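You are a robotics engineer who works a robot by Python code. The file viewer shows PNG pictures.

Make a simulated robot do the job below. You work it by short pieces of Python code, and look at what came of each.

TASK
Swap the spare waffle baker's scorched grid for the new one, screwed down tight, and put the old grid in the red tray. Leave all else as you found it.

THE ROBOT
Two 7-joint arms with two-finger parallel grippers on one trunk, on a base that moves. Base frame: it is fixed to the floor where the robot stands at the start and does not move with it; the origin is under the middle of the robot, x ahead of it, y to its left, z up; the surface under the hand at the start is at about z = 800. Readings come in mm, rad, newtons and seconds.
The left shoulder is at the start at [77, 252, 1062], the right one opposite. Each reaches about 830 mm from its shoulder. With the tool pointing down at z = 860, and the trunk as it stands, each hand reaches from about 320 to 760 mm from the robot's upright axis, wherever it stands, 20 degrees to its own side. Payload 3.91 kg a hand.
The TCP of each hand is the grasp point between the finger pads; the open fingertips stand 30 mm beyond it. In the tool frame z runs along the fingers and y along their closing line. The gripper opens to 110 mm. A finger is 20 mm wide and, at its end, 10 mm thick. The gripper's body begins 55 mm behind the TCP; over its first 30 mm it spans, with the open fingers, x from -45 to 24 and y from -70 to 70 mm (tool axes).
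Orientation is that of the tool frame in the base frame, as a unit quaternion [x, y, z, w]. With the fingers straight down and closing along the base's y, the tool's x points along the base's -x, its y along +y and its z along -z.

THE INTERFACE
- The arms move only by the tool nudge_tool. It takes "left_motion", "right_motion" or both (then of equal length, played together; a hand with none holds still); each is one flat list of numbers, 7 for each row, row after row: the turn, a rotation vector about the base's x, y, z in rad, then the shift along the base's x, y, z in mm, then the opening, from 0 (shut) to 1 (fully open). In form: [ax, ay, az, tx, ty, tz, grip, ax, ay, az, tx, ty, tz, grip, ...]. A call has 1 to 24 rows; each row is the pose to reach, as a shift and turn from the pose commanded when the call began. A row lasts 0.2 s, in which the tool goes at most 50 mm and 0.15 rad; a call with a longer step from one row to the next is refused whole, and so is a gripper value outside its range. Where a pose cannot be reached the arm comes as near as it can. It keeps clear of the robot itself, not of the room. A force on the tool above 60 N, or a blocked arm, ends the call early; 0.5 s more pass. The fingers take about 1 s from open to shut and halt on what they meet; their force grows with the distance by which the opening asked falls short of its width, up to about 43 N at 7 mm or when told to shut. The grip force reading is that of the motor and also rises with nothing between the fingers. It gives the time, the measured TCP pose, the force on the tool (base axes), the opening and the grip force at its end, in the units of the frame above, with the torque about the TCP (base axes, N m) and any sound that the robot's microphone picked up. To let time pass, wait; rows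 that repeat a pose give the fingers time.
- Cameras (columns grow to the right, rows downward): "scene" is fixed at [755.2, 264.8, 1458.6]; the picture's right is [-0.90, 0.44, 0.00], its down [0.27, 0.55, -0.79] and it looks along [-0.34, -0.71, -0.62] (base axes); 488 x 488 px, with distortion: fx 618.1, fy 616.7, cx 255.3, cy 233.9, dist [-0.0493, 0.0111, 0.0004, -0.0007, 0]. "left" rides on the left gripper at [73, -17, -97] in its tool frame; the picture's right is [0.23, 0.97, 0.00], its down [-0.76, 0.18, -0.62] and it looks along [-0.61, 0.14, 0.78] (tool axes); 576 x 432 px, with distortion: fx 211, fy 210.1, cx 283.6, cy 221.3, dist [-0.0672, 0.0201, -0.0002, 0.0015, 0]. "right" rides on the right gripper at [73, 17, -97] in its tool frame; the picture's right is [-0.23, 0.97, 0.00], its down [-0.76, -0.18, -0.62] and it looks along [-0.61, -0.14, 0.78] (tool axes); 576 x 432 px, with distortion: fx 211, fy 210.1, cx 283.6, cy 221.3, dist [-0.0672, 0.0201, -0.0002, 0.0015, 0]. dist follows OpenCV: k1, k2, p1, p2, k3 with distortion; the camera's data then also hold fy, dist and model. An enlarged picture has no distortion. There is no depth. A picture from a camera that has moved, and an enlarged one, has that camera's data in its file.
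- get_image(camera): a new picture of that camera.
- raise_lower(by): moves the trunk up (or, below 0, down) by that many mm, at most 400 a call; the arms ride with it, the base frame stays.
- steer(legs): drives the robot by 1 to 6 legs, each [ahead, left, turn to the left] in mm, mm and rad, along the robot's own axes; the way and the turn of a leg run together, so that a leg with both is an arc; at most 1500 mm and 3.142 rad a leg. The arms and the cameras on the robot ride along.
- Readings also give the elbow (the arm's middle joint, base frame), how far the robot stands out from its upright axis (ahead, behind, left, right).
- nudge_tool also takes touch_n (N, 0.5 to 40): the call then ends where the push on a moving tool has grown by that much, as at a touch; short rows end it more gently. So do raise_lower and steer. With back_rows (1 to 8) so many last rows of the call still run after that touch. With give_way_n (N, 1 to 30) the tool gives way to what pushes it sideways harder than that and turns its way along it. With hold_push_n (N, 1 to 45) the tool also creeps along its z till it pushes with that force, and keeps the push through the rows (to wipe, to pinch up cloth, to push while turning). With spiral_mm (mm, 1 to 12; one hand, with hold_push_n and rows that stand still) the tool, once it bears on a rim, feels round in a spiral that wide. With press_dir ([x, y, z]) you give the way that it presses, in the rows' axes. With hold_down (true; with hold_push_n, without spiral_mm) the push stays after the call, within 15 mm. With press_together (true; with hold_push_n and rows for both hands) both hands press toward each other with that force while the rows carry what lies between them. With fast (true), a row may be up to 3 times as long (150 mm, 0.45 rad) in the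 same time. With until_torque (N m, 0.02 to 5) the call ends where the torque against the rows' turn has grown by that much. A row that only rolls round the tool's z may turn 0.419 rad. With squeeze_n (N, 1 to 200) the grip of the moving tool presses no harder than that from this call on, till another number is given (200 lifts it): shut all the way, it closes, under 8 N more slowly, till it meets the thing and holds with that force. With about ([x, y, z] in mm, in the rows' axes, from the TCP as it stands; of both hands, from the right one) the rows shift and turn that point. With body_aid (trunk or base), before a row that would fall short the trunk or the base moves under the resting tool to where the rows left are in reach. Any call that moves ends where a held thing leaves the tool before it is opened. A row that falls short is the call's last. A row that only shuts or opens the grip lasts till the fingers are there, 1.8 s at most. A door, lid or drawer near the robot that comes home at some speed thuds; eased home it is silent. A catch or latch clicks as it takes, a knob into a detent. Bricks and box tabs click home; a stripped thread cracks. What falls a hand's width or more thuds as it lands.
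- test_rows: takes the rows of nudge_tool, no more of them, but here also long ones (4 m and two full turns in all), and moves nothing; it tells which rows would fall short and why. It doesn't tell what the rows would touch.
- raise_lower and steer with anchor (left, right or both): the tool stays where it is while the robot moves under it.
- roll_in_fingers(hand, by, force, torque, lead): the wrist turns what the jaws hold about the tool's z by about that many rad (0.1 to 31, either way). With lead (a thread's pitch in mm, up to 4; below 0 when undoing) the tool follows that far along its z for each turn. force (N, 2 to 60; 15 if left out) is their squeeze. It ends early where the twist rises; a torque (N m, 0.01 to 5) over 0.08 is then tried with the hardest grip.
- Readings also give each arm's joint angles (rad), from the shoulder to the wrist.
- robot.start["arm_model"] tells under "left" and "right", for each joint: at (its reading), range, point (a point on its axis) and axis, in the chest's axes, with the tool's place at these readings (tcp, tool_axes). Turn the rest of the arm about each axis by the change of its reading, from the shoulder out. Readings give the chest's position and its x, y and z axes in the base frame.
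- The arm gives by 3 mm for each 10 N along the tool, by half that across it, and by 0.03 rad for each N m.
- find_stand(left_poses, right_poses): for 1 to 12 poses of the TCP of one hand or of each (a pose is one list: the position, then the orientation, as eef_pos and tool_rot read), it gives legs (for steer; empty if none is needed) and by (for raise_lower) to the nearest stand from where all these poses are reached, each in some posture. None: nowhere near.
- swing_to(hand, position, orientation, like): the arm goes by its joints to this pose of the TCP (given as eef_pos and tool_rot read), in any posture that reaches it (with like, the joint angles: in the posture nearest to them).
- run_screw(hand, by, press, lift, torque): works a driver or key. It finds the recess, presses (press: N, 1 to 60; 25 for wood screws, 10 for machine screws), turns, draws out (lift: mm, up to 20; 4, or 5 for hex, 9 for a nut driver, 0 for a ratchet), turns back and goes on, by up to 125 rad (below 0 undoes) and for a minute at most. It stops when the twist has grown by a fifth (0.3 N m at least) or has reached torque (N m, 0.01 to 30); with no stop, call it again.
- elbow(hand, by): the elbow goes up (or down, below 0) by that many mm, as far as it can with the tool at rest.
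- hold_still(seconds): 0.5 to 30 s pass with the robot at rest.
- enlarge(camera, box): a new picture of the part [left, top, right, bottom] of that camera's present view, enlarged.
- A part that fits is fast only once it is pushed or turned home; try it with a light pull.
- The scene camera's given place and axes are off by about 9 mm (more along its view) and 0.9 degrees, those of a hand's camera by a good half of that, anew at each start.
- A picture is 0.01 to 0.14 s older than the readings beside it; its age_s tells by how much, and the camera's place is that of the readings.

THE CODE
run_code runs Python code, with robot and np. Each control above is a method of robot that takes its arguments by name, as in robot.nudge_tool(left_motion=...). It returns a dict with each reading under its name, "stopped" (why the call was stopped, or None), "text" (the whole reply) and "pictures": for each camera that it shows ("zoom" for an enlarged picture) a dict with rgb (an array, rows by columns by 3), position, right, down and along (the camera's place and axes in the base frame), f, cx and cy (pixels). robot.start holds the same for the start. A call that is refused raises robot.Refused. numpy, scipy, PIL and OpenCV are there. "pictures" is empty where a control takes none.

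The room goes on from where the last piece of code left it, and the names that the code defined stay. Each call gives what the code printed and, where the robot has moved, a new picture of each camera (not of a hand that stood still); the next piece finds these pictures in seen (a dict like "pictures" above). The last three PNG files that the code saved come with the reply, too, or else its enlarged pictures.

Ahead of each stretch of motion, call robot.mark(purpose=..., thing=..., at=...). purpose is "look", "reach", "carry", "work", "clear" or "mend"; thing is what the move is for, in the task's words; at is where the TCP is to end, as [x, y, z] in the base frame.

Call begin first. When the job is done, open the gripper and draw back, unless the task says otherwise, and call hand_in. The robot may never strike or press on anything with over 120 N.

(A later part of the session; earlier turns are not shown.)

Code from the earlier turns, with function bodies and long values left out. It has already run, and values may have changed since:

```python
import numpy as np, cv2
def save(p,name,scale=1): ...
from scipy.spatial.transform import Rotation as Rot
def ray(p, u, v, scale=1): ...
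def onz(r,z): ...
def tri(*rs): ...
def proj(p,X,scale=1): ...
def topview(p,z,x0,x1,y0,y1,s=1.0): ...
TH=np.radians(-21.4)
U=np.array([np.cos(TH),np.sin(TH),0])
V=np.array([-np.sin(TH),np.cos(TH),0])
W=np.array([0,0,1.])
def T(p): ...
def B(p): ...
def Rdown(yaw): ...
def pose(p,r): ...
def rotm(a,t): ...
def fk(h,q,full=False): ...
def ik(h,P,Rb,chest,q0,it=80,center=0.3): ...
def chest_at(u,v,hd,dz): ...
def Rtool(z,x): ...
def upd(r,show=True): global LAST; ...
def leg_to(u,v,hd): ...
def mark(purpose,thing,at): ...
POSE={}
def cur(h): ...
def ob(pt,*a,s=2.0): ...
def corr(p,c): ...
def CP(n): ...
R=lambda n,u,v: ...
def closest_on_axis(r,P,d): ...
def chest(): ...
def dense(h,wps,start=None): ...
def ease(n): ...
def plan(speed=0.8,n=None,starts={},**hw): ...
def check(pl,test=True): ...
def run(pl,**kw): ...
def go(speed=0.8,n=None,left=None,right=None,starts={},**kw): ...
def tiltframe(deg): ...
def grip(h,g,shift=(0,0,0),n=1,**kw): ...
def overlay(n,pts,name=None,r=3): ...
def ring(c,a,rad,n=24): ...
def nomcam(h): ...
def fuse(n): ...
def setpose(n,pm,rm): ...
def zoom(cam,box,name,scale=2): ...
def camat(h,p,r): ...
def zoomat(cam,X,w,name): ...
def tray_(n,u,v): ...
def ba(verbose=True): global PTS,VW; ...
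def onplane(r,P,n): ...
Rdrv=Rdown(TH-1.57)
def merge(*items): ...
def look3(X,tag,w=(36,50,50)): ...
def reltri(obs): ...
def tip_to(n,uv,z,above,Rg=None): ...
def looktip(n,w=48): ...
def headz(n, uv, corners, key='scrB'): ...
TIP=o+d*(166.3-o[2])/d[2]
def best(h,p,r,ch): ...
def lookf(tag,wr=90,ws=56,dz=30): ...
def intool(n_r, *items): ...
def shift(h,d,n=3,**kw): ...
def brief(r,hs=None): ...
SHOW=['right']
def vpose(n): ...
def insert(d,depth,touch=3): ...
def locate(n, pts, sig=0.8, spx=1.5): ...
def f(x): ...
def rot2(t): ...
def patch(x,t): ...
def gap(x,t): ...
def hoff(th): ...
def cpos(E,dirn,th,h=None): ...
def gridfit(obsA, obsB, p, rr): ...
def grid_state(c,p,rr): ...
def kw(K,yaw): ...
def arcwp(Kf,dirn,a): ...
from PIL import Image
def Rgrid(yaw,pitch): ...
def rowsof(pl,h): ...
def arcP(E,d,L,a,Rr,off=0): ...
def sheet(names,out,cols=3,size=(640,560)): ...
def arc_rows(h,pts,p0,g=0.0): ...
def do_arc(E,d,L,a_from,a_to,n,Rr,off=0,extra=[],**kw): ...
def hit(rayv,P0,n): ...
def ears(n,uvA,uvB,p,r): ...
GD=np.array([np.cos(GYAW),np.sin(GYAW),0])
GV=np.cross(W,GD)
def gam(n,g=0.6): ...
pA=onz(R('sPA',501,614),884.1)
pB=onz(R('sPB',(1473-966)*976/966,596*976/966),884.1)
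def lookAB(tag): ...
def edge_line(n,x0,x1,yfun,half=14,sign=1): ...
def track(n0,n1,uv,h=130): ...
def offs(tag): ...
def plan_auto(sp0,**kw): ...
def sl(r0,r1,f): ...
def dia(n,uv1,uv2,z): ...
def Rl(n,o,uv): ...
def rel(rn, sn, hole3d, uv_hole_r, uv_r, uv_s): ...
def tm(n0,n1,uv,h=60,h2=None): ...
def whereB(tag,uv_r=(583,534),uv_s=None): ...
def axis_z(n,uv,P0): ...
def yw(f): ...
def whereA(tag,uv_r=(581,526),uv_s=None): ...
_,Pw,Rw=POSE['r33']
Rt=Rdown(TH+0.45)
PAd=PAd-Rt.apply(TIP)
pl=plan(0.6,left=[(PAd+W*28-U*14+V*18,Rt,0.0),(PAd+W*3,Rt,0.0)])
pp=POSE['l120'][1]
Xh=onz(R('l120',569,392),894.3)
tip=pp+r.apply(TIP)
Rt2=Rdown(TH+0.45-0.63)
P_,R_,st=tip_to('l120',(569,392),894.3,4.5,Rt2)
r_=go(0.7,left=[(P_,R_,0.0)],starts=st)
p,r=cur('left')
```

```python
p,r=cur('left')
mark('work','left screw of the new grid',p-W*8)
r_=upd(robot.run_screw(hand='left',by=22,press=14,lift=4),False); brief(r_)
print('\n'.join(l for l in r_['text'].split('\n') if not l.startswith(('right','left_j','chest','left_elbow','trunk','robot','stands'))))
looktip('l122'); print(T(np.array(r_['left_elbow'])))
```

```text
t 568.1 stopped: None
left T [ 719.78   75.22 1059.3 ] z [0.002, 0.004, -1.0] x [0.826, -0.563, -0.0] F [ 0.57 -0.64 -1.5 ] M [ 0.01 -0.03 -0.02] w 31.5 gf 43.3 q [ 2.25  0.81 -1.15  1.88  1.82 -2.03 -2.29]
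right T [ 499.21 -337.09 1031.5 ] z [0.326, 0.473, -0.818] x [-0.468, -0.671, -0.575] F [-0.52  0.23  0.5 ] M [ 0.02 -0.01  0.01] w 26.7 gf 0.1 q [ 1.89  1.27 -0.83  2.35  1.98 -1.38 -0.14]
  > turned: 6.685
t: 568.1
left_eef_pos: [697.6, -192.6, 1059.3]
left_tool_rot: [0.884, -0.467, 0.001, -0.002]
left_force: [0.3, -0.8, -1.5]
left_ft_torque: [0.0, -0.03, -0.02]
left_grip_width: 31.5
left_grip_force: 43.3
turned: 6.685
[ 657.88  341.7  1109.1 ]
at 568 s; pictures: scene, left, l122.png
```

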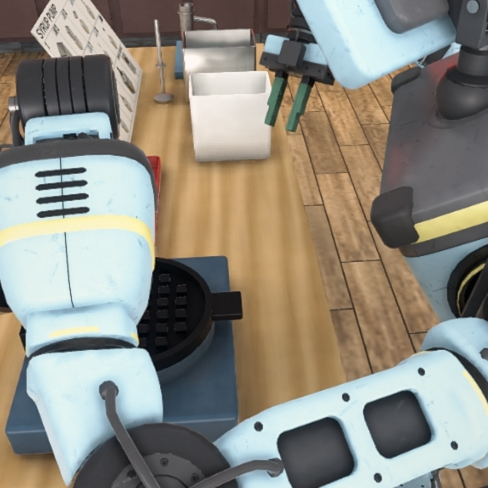

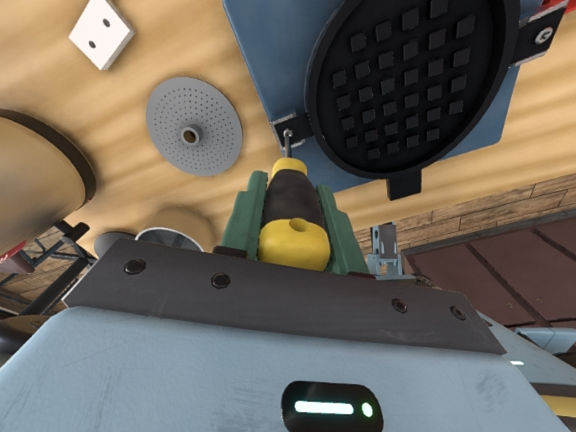

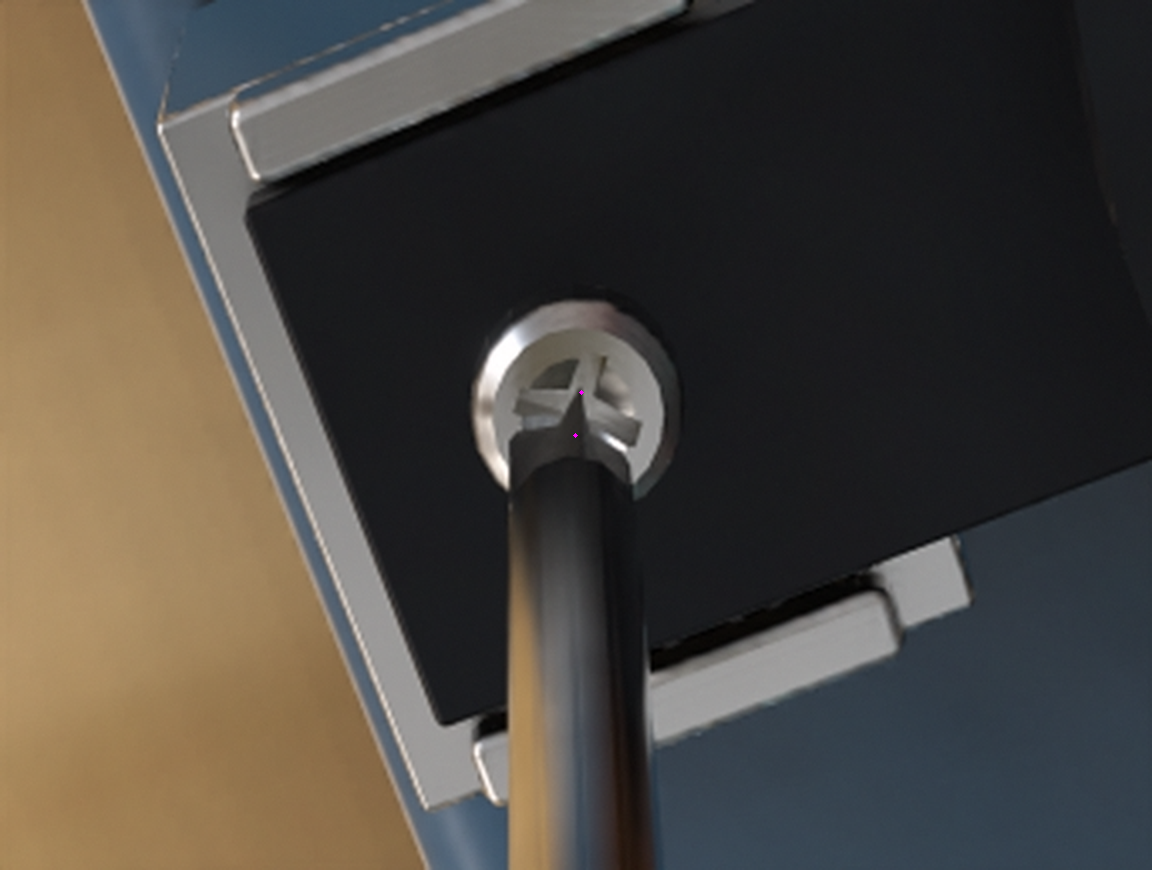

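```python
def rep(r): print('\n'.join(l for l in r['text'].split('\n') if not l.startswith(('right','left_j','chest','left_elbow','trunk','robot','stands','left_eef','left_tool','t:'))))
r_=upd(robot.run_screw(hand='left',by=14,press=14,lift=4),False); brief(r_); rep(r_)
looktip('l123'); print(T(np.array(r_['left_elbow'])))
```

```text
t 577.1 stopped: the twist has grown
left T [ 719.66   76.35 1054.4 ] z [0.005, -0.003, -1.0] x [-0.646, 0.764, -0.006] F [-0.91 -0.14 -0.1 ] M [ 0.01 -0.02 -0.01] w 31.5 gf 42.7 q [ 2.47  0.87 -1.44  1.89  1.91 -1.86  0.53]
right T [ 499.12 -337.13 1031.5 ] z [0.326, 0.473, -0.818] x [-0.468, -0.671, -0.575] F [1.15 0.34 0.  ] M [-0.04  0.01 -0.05] w 26.7 gf 0.0 q [ 1.9   1.26 -0.83  2.35  1.98 -1.38 -0.14]
  > turned: 1.868
  > stopped: the twist has grown
left_force: [-0.9, 0.2, -0.1]
left_ft_torque: [0.0, -0.02, -0.01]
left_grip_width: 31.5
left_grip_force: 42.7
turned: 1.868
stopped: the twist has grown
[ 640.72  357.53 1146.5 ]
at 577 s; pictures: scene, left, l123.png
```

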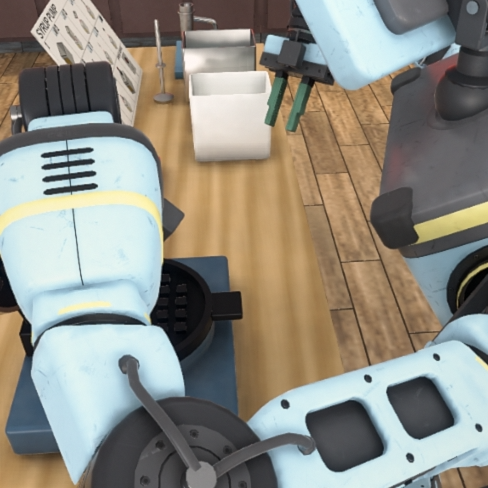

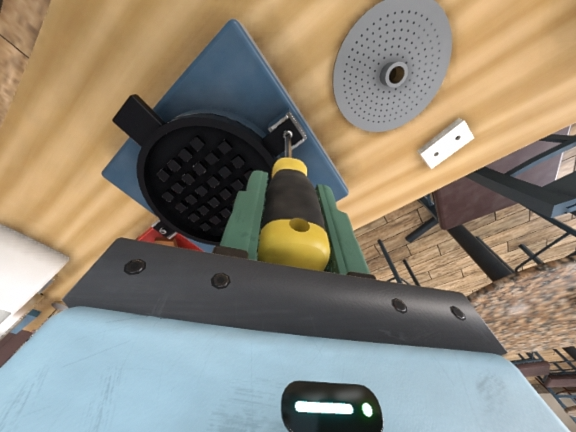

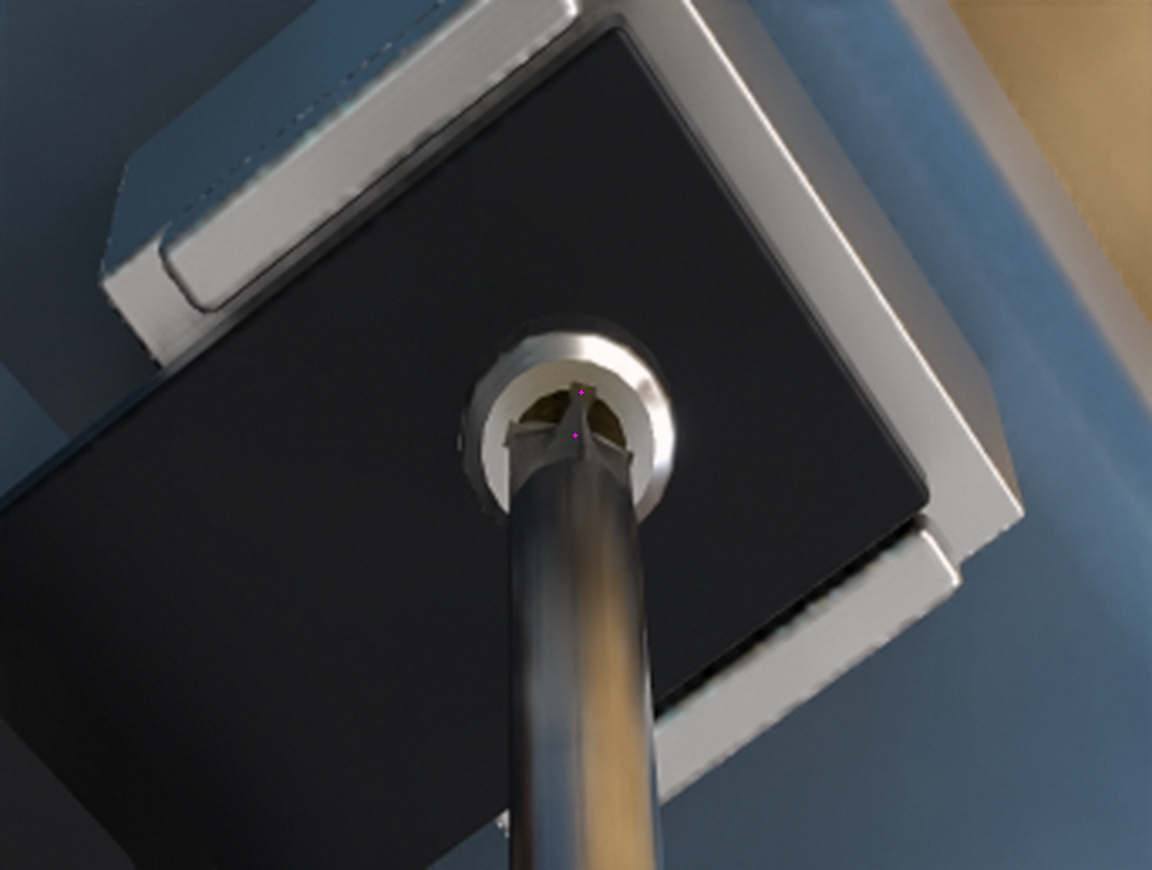

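```python
def snug(tq,step=0.04,n=14,push=20,pre=4):
    p,r=cur('left'); z=r.apply([0,0,1])
    rows=[0,0,0,0,0,0,0.0]*pre+[float(x) for i in range(1,n+1) for x in [*(z*step*i),0,0,0,0.0]]
    rr=upd(robot.nudge_tool(left_motion=rows,hold_push_n=push,until_torque=tq,about=[float(x) for x in r.apply(TIP)]),False); brief(rr); rep(rr)
    p2,r2=cur('left'); print('hand turned',(r2*r.inv()).as_rotvec()@z)
    return rr
SHOW[:]=['left']
r_=snug(0.65)
looktip('l124')
```

```text
t 582.7 stopped: stopped in row 18 (left hand): the torque grew by the amount asked; the commanded pose is now the measured one
left T [ 719.59   77.08 1053.7 ] z [-0.0, -0.009, -1.0] x [-0.234, 0.972, -0.009] F [-0.46  0.36  0.7 ] M [ 0.03  0.1  -0.01] w 31.5 gf 42.5 q [ 2.41  0.86 -1.36  1.89  1.89 -1.89  0.07]
  > stopped in row 18 (left hand): the torque grew by the amount asked; the commanded pose is now the measured one
left_force: [-0.3, 0.5, 0.7]
left_ft_torque: [0.06, 0.08, -0.01]
left_grip_width: 31.5
left_grip_force: 42.5
left joints allow a turn about the tool's z of: [2.967, -2.967]
stopped in row 18 (left hand): the torque grew by the amount asked; the commanded pose is now the measured one
hand turned 0.4654532936567065
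at 583 s; pictures: scene, left, l124.png
```

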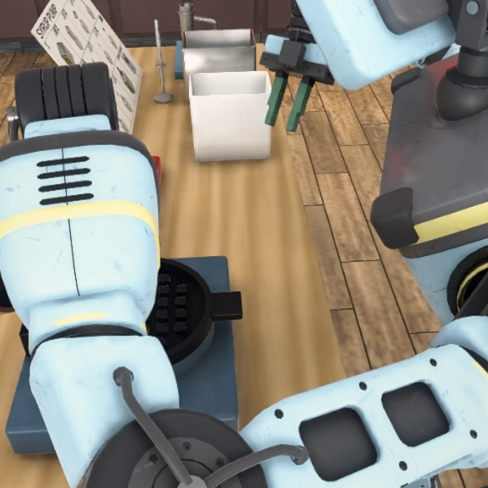

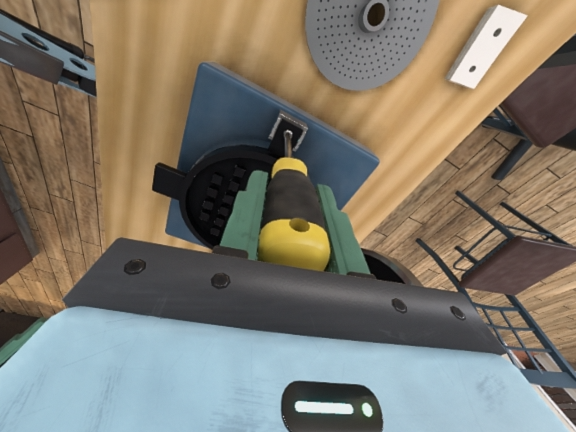

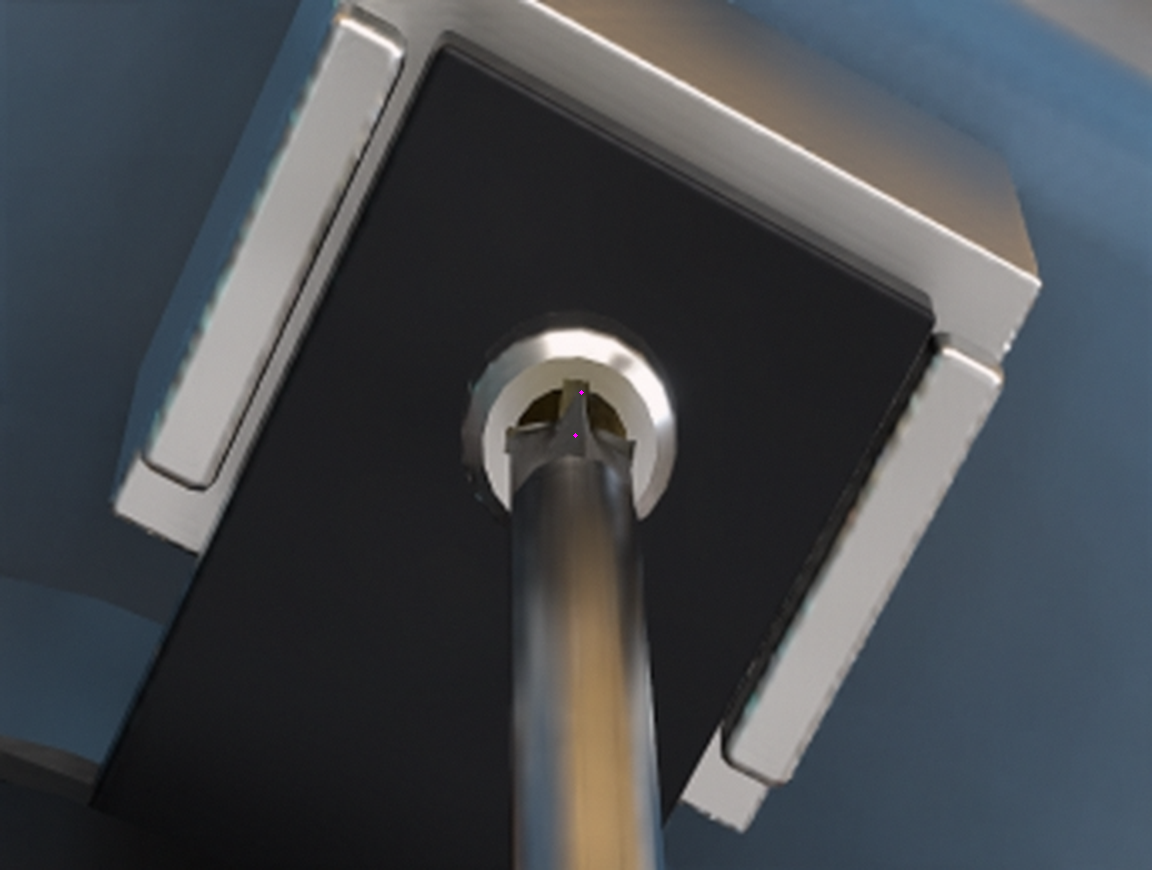

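```python
from scipy.optimize import least_squares
def post_corners(P0):
    return {k:P0+GD*a*19+GV*b*16 for k,(a,b) in {'fl':(-1,1),'bl':(1,1),'br':(1,-1),'fr':(-1,-1)}.items()}
def hz(n,uv,cs,P0):
    C=post_corners(P0)
    offs=[C[k]-onz(R(n,*c),884.1) for k,c in cs.items()]
    sh=np.mean(offs,0)
    o,d=R(n,*uv); o=o+sh; t=((P0-o)[:2]@d[:2])/(d[:2]@d[:2]); X=o+d*t
    print(n,'z',round(X[2],2),'miss',round(np.linalg.norm((X-P0)[:2]),2),[np.round((x-sh)[:2],2) for x in offs])
hz('l121',(573,424),{'fl':(903,3),'bl':(835,742),'br':(267,713)},pA)
hz('l120',(569,392),{'fl':(1019,254),'br':(127,432)},pA)
hz('l122',(579,412),{'bl':(160,127),'fl':(427,810),'fr':(972,603)},pA)
hz('l123',(569,446),{'bl':(1024,513),'fr':(101,282)},pA)
hz('l124',(570,443),{'bl':(1040,284),'br':(743,833),'fr':(113,513)},pA)
sheet(['l22','l28','l29','sA2','sB','s32'],'sh1',3,(660,600))
```

```text
l121 z 893.61 miss 0.02 [array([-0.24,  0.22]), array([0.14, 0.06]), array([ 0.09, -0.28])]
l120 z 893.31 miss 0.0 [array([-0.1 ,  0.25]), array([ 0.1 , -0.25])]
l122 z 891.96 miss 0.03 [array([0.43, 0.02]), array([-0.15,  0.21]), array([-0.28, -0.23])]
l123 z 892.17 miss 0.06 [array([0.28, 0.11]), array([-0.28, -0.11])]
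l124 z 891.79 miss 0.01 [array([0.23, 0.17]), array([ 0.08, -0.18]), array([-0.31,  0.  ])]
at 583 s; pictures: sh1.png
```

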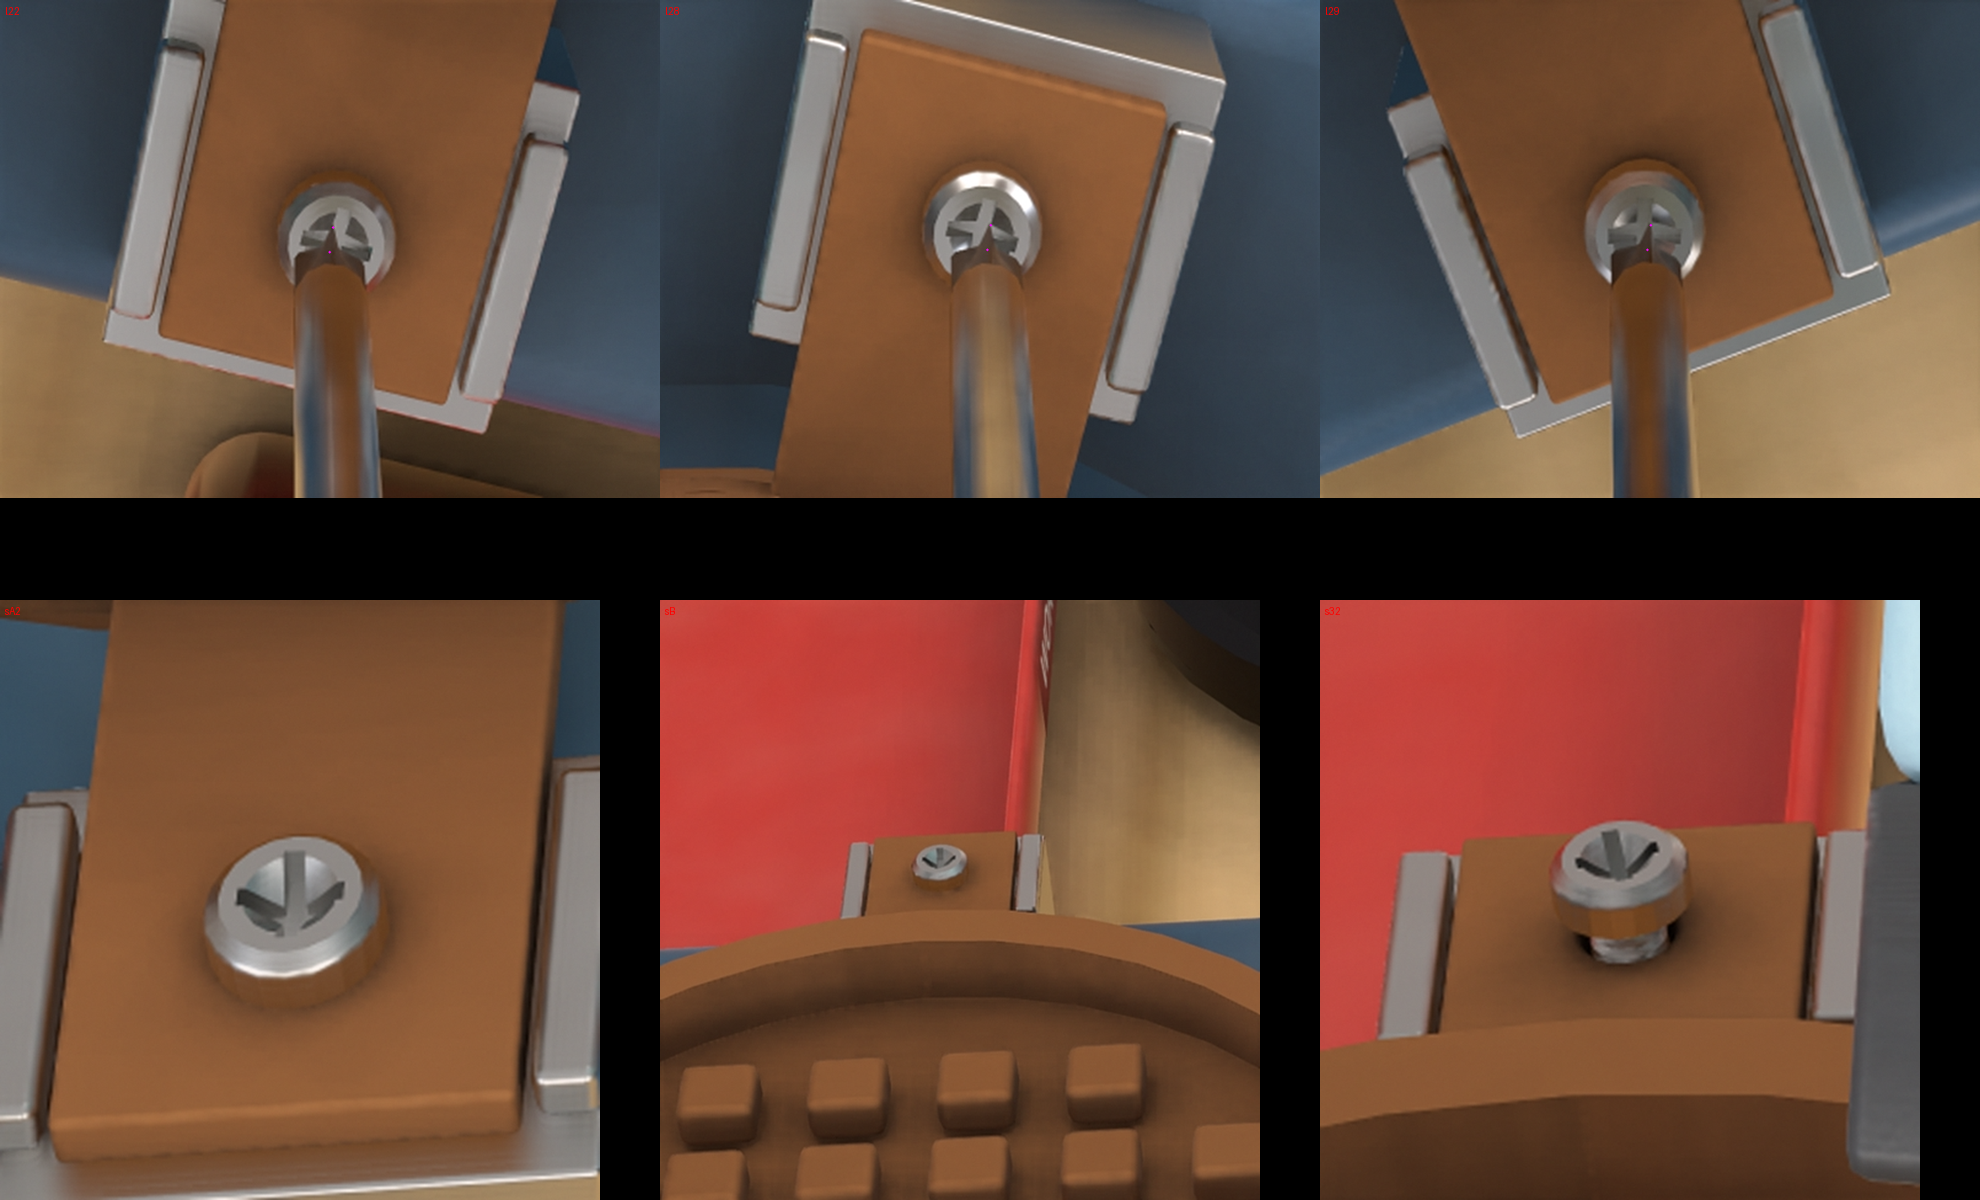

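```python
k=1152/660
hz('l28',((982-660)*k,233*k),{'bl':((1226-660)*k,80*k),'br':((1135-660)*k,422*k),'fr':((750-660)*k,332*k)},pA)
hz('l22',(336*k,243*k),{'fr':(485*k,433*k),'fl':(579*k,95*k),'br':(104*k,341*k)},pB)
hz('l22',(336*k,243*k),{'br':(485*k,433*k),'bl':(579*k,95*k),'fr':(104*k,341*k)},pB)
ims=[Image.open(n+'.png').crop((420,260,720,560)).resize((900,900),Image.LANCZOS) for n in ('l28','l124')]
S=Image.new('RGB',(1800,900)); S.paste(ims[0],(0,0)); S.paste(ims[1],(900,0)); S.save('sh1.png')
Image.open('l28.png').save('l28c.png')
```

```text
l28 z 892.25 miss 0.07 [array([0.32, 0.22]), array([-0.16, -0.22]), array([-0.16, -0.01])]
l22 z 878.86 miss 12.16 [array([-23.66,   8.8 ]), array([-23.27,   9.51]), array([ 46.92, -18.31])]
l22 z 891.69 miss 0.01 [array([-0.01, -0.29]), array([0.38, 0.42]), array([-0.37, -0.13])]
at 583 s; pictures: sh1.png, l28c.png
```

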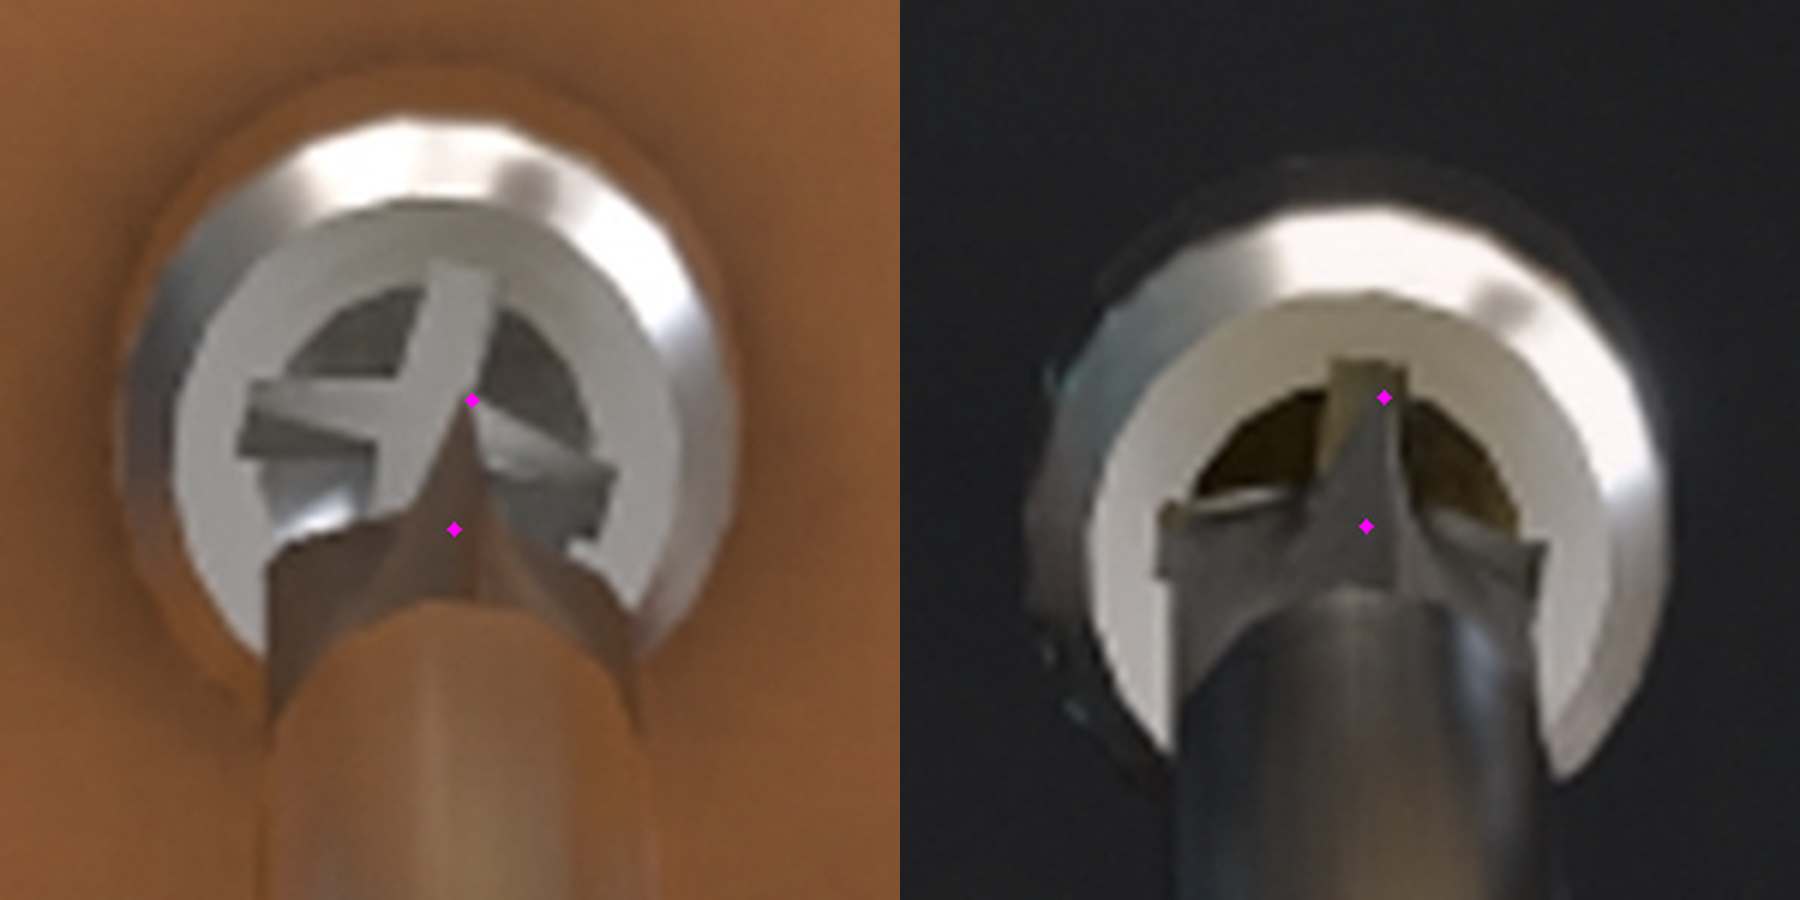

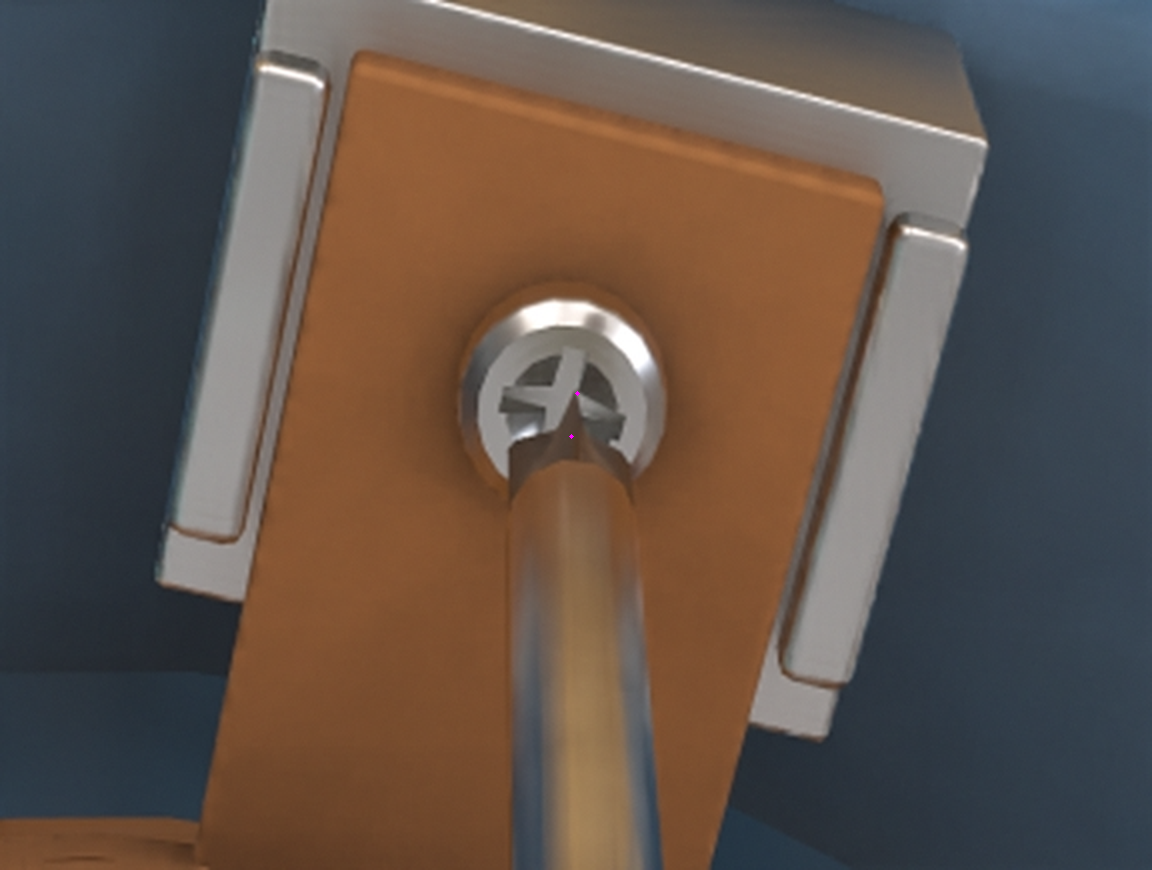

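```python
def ang(n,uv1,uv2,z):
    d=T(onz(R(n,*uv2),z))-T(onz(R(n,*uv1),z)); return np.arctan2(d[1],d[0])
def yawof(r):
    x=T(r.apply([1,0,0])); return np.arctan2(-x[1],-x[0])
wrap=lambda a:(a+np.pi/4)%(np.pi/2)-np.pi/4
b1=wrap(ang('l124',(506,441),(635,453),892.3)-yawof(POSE['l124'][2])); b2=wrap(ang('l123',(506,434),(632,460),892.3)-yawof(POSE['l123'][2]))
recB=wrap(ang('s106B',(424,464),(553,428),893.9)); recA=wrap(ang('s113A',(379,448),(552,437),894.3))
print(b1,b2,'recess B',recB,'A before',recA,'A now',wrap(ang('l124',(506,441),(635,453),892.3)))
yB=wrap(recB-(b1+b2)/2+0.4)-0.4; print('yaw at B',yB)
RtB=Rdown(TH+yB)
PBd=pB.copy(); PBd[2]=893.9+5.5; PBd=PBd-RtB.apply(TIP)-U*0.6
p,r=cur('left')
mark('reach','right screw, with the screwdriver',PBd)
pl=plan(0.7,left=[(p+W*16,r,0.0),(p+W*34-V*35-U*6,sl(r,RtB,0.15),0.0),(PBd+W*22+V*40-U*6,sl(r,RtB,0.9),0.0),(PBd+W*9+V*2,RtB,0.0),(PBd,RtB,0.0)])
for rw in rowsof(pl,'left'): print(T(p+rw[3:6]+(Rot.from_rotvec(rw[:3])*r).apply(TIP)))
check(pl)
```

```text
0.14988408568959244 0.04225317407353968 recess B 0.3680910877824477 A before 0.005446315915982325 A now 0.38506885075572184
yaw at B 0.27202245790088175
[720.25  75.06 898.95]
[719.81  73.18 908.94]
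[716.96  60.04 917.55]
[714.52  38.77 921.41]
[714.62  21.69 921.41]
[714.71   5.17 921.41]
[714.78 -11.07 921.4 ]
[714.83 -27.33 921.4 ]
[714.88 -43.9  921.4 ]
[714.93 -61.08 921.4 ]
[714.97 -79.14 921.4 ]
[715.01 -98.39 921.4 ]
[ 715.06 -119.12  921.4 ]
[ 715.16 -141.69  921.36]
[ 719.   -165.75  916.29]
[ 720.9  -177.58  908.76]
[ 720.9  -179.83  899.4 ]
left 17 rows; margin 0.18 err 0.0 [ 2.54  0.1  -1.6   1.2   1.95 -1.73  1.7 ] [ 649.69  114.1  1196.81]
every row is in reach
at 583 s; pictures: scene
```

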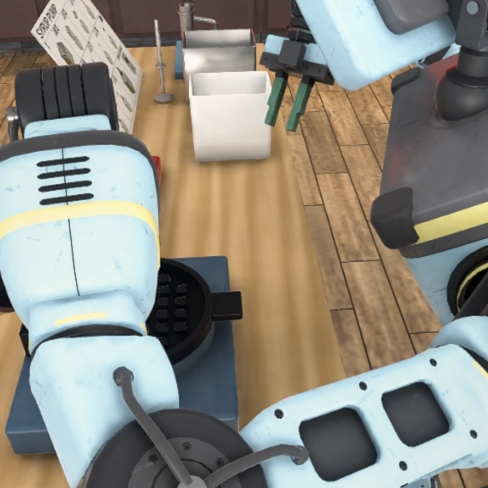

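```python
r_=run(pl)
looktip('l125'); p,r=cur('left'); zoomat('right',p+r.apply(TIP),36,'r125'); lookAB('125'); sheet(['l125','r125','s125A','s125B'],'sh1',2,(1152,870))
```

```text
t 586.4 stopped: None
left T [ 721.31 -184.11 1065.  ] z [0.0, 0.006, -1.0] x [-0.964, -0.264, -0.002] F [ 0.02 -0.32 -0.2 ] M [-0.02 -0.04  0.  ] w 31.5 gf 42.8 q [ 2.58  0.09 -1.67  1.18  2.01 -1.69  1.67]
at 586 s; pictures: scene, left, s125B.png, s125Ag.png, s125Bg.png
```

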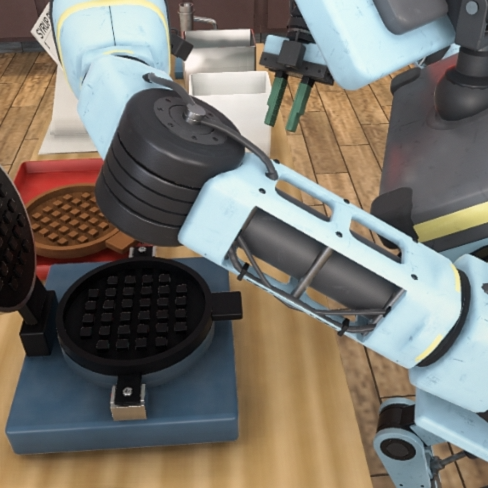

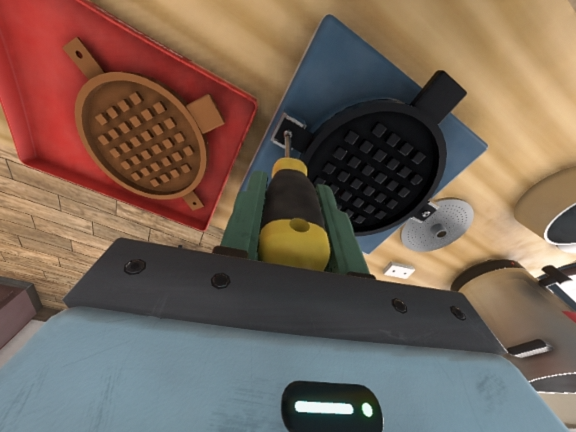

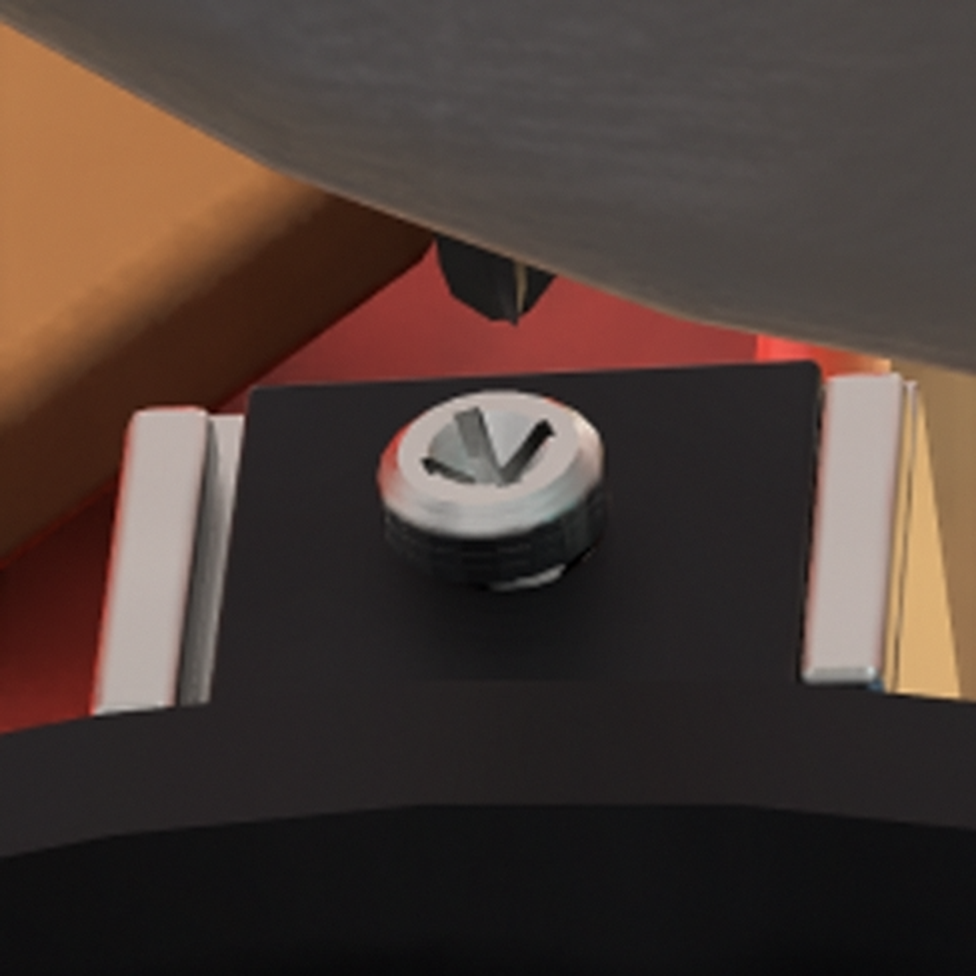

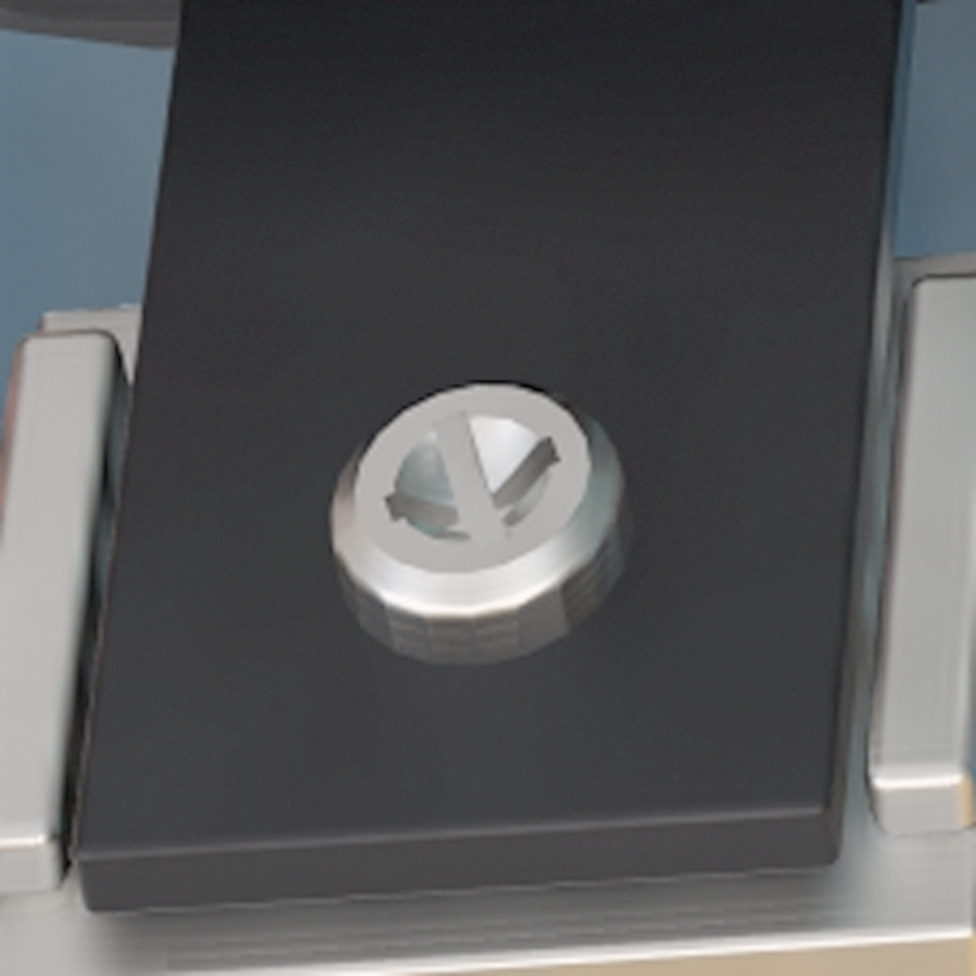

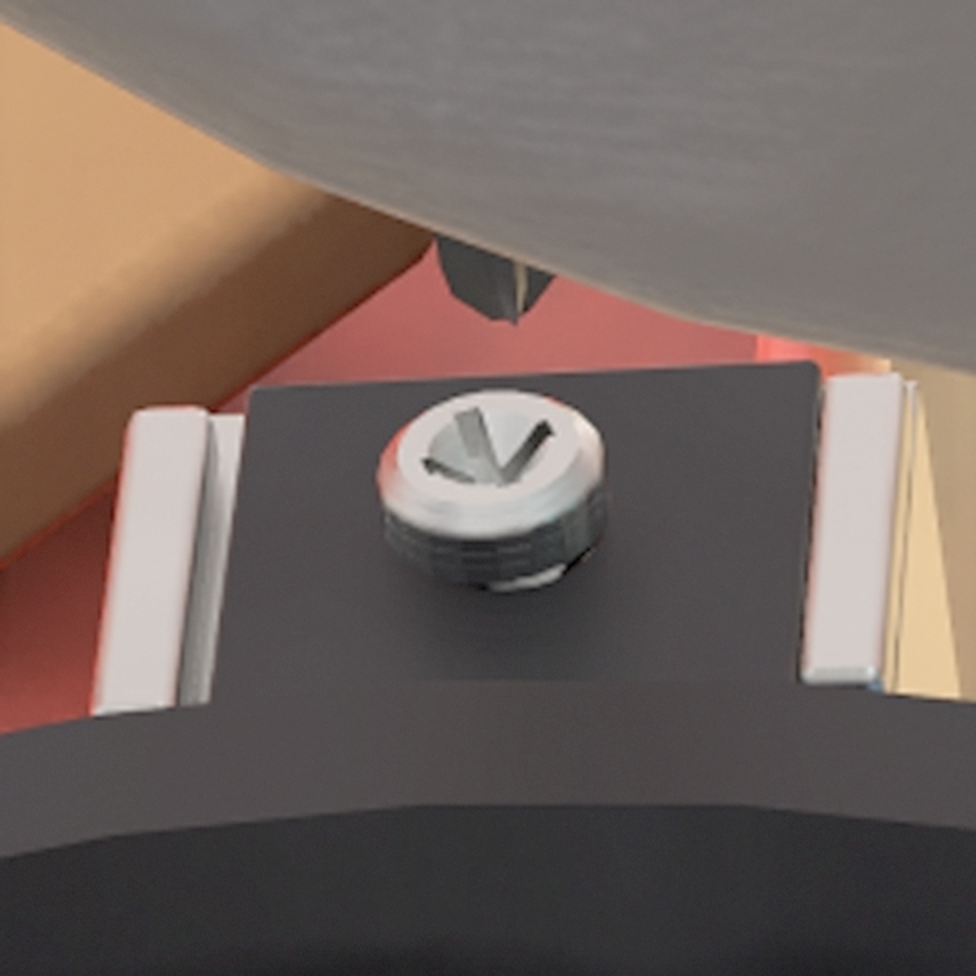

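View /workdir/runs/start0/l125.png

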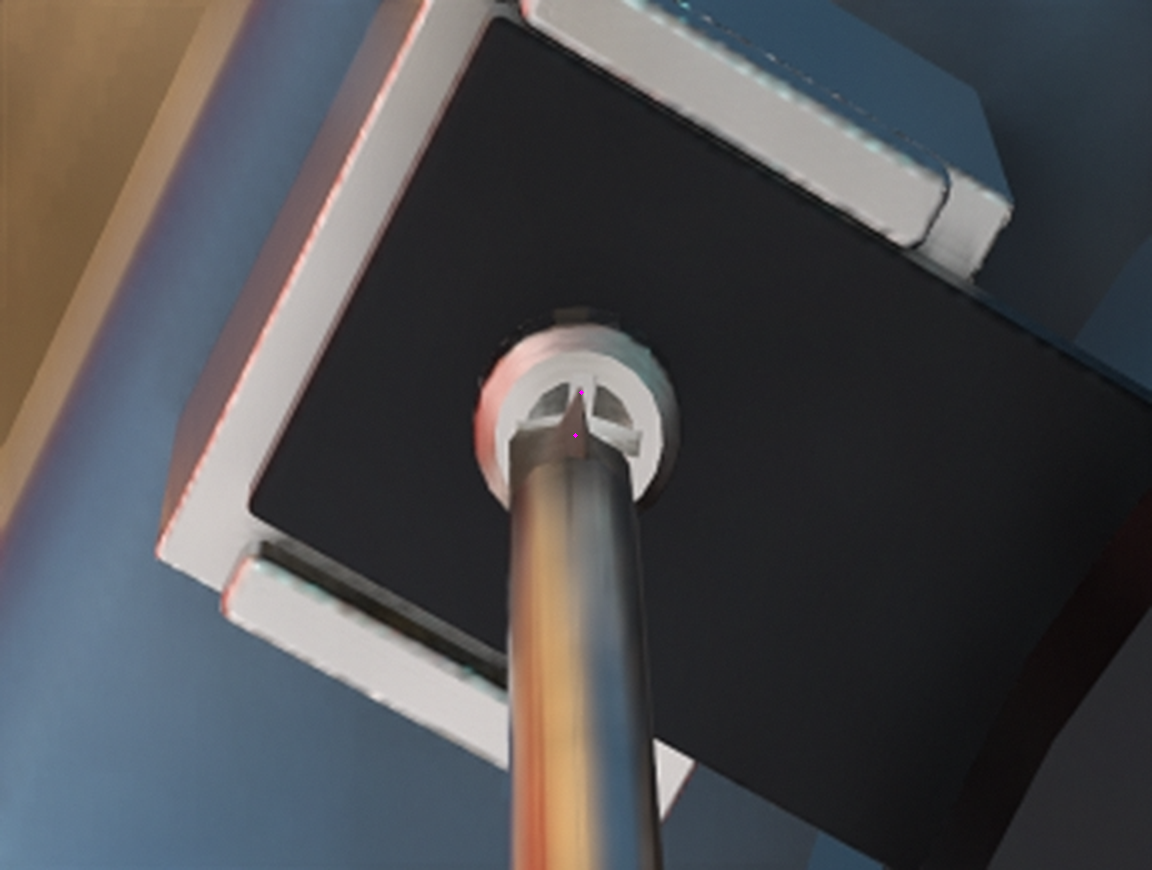

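```python
print('A now',axis_z('s125A',(473,478),pA))
hBtop=pB.copy(); hBtop[2]=893.9
X,e,sh=rel('l125','s125B',hBtop,(578,434),(576,436),(497,308)); print(T(X),T(X)-T(hBtop),e,T(sh))
d=hBtop-X; d[2]=min(0,4.5-(X[2]-893.9))
print(T(d))
if np.linalg.norm(d)<5:
    r_=shift('left',d,2)
    looktip('l126'); zoomat('scene',PTS['scrB'],30,'s126B')
```

```text
A now (np.float64(892.194953148441), np.float64(0.015598738709925054))
[ 720.12 -180.99  901.36] [-1.38 -1.17  7.46] [0.25, 0.25] [-0.25  0.44  0.01]
[ 1.38  1.17 -2.96]
t 587.5 stopped: None
left T [ 722.75 -179.57 1062.6 ] z [-0.001, 0.004, -1.0] x [-0.965, -0.26, 0.0] F [-0.55  0.32 -0.5 ] M [-0.02  0.    0.01] w 31.5 gf 42.7 q [ 2.59  0.1  -1.7   1.19  2.03 -1.67  1.66]
at 587 s; pictures: scene, left, l126.png, s126B.png
```

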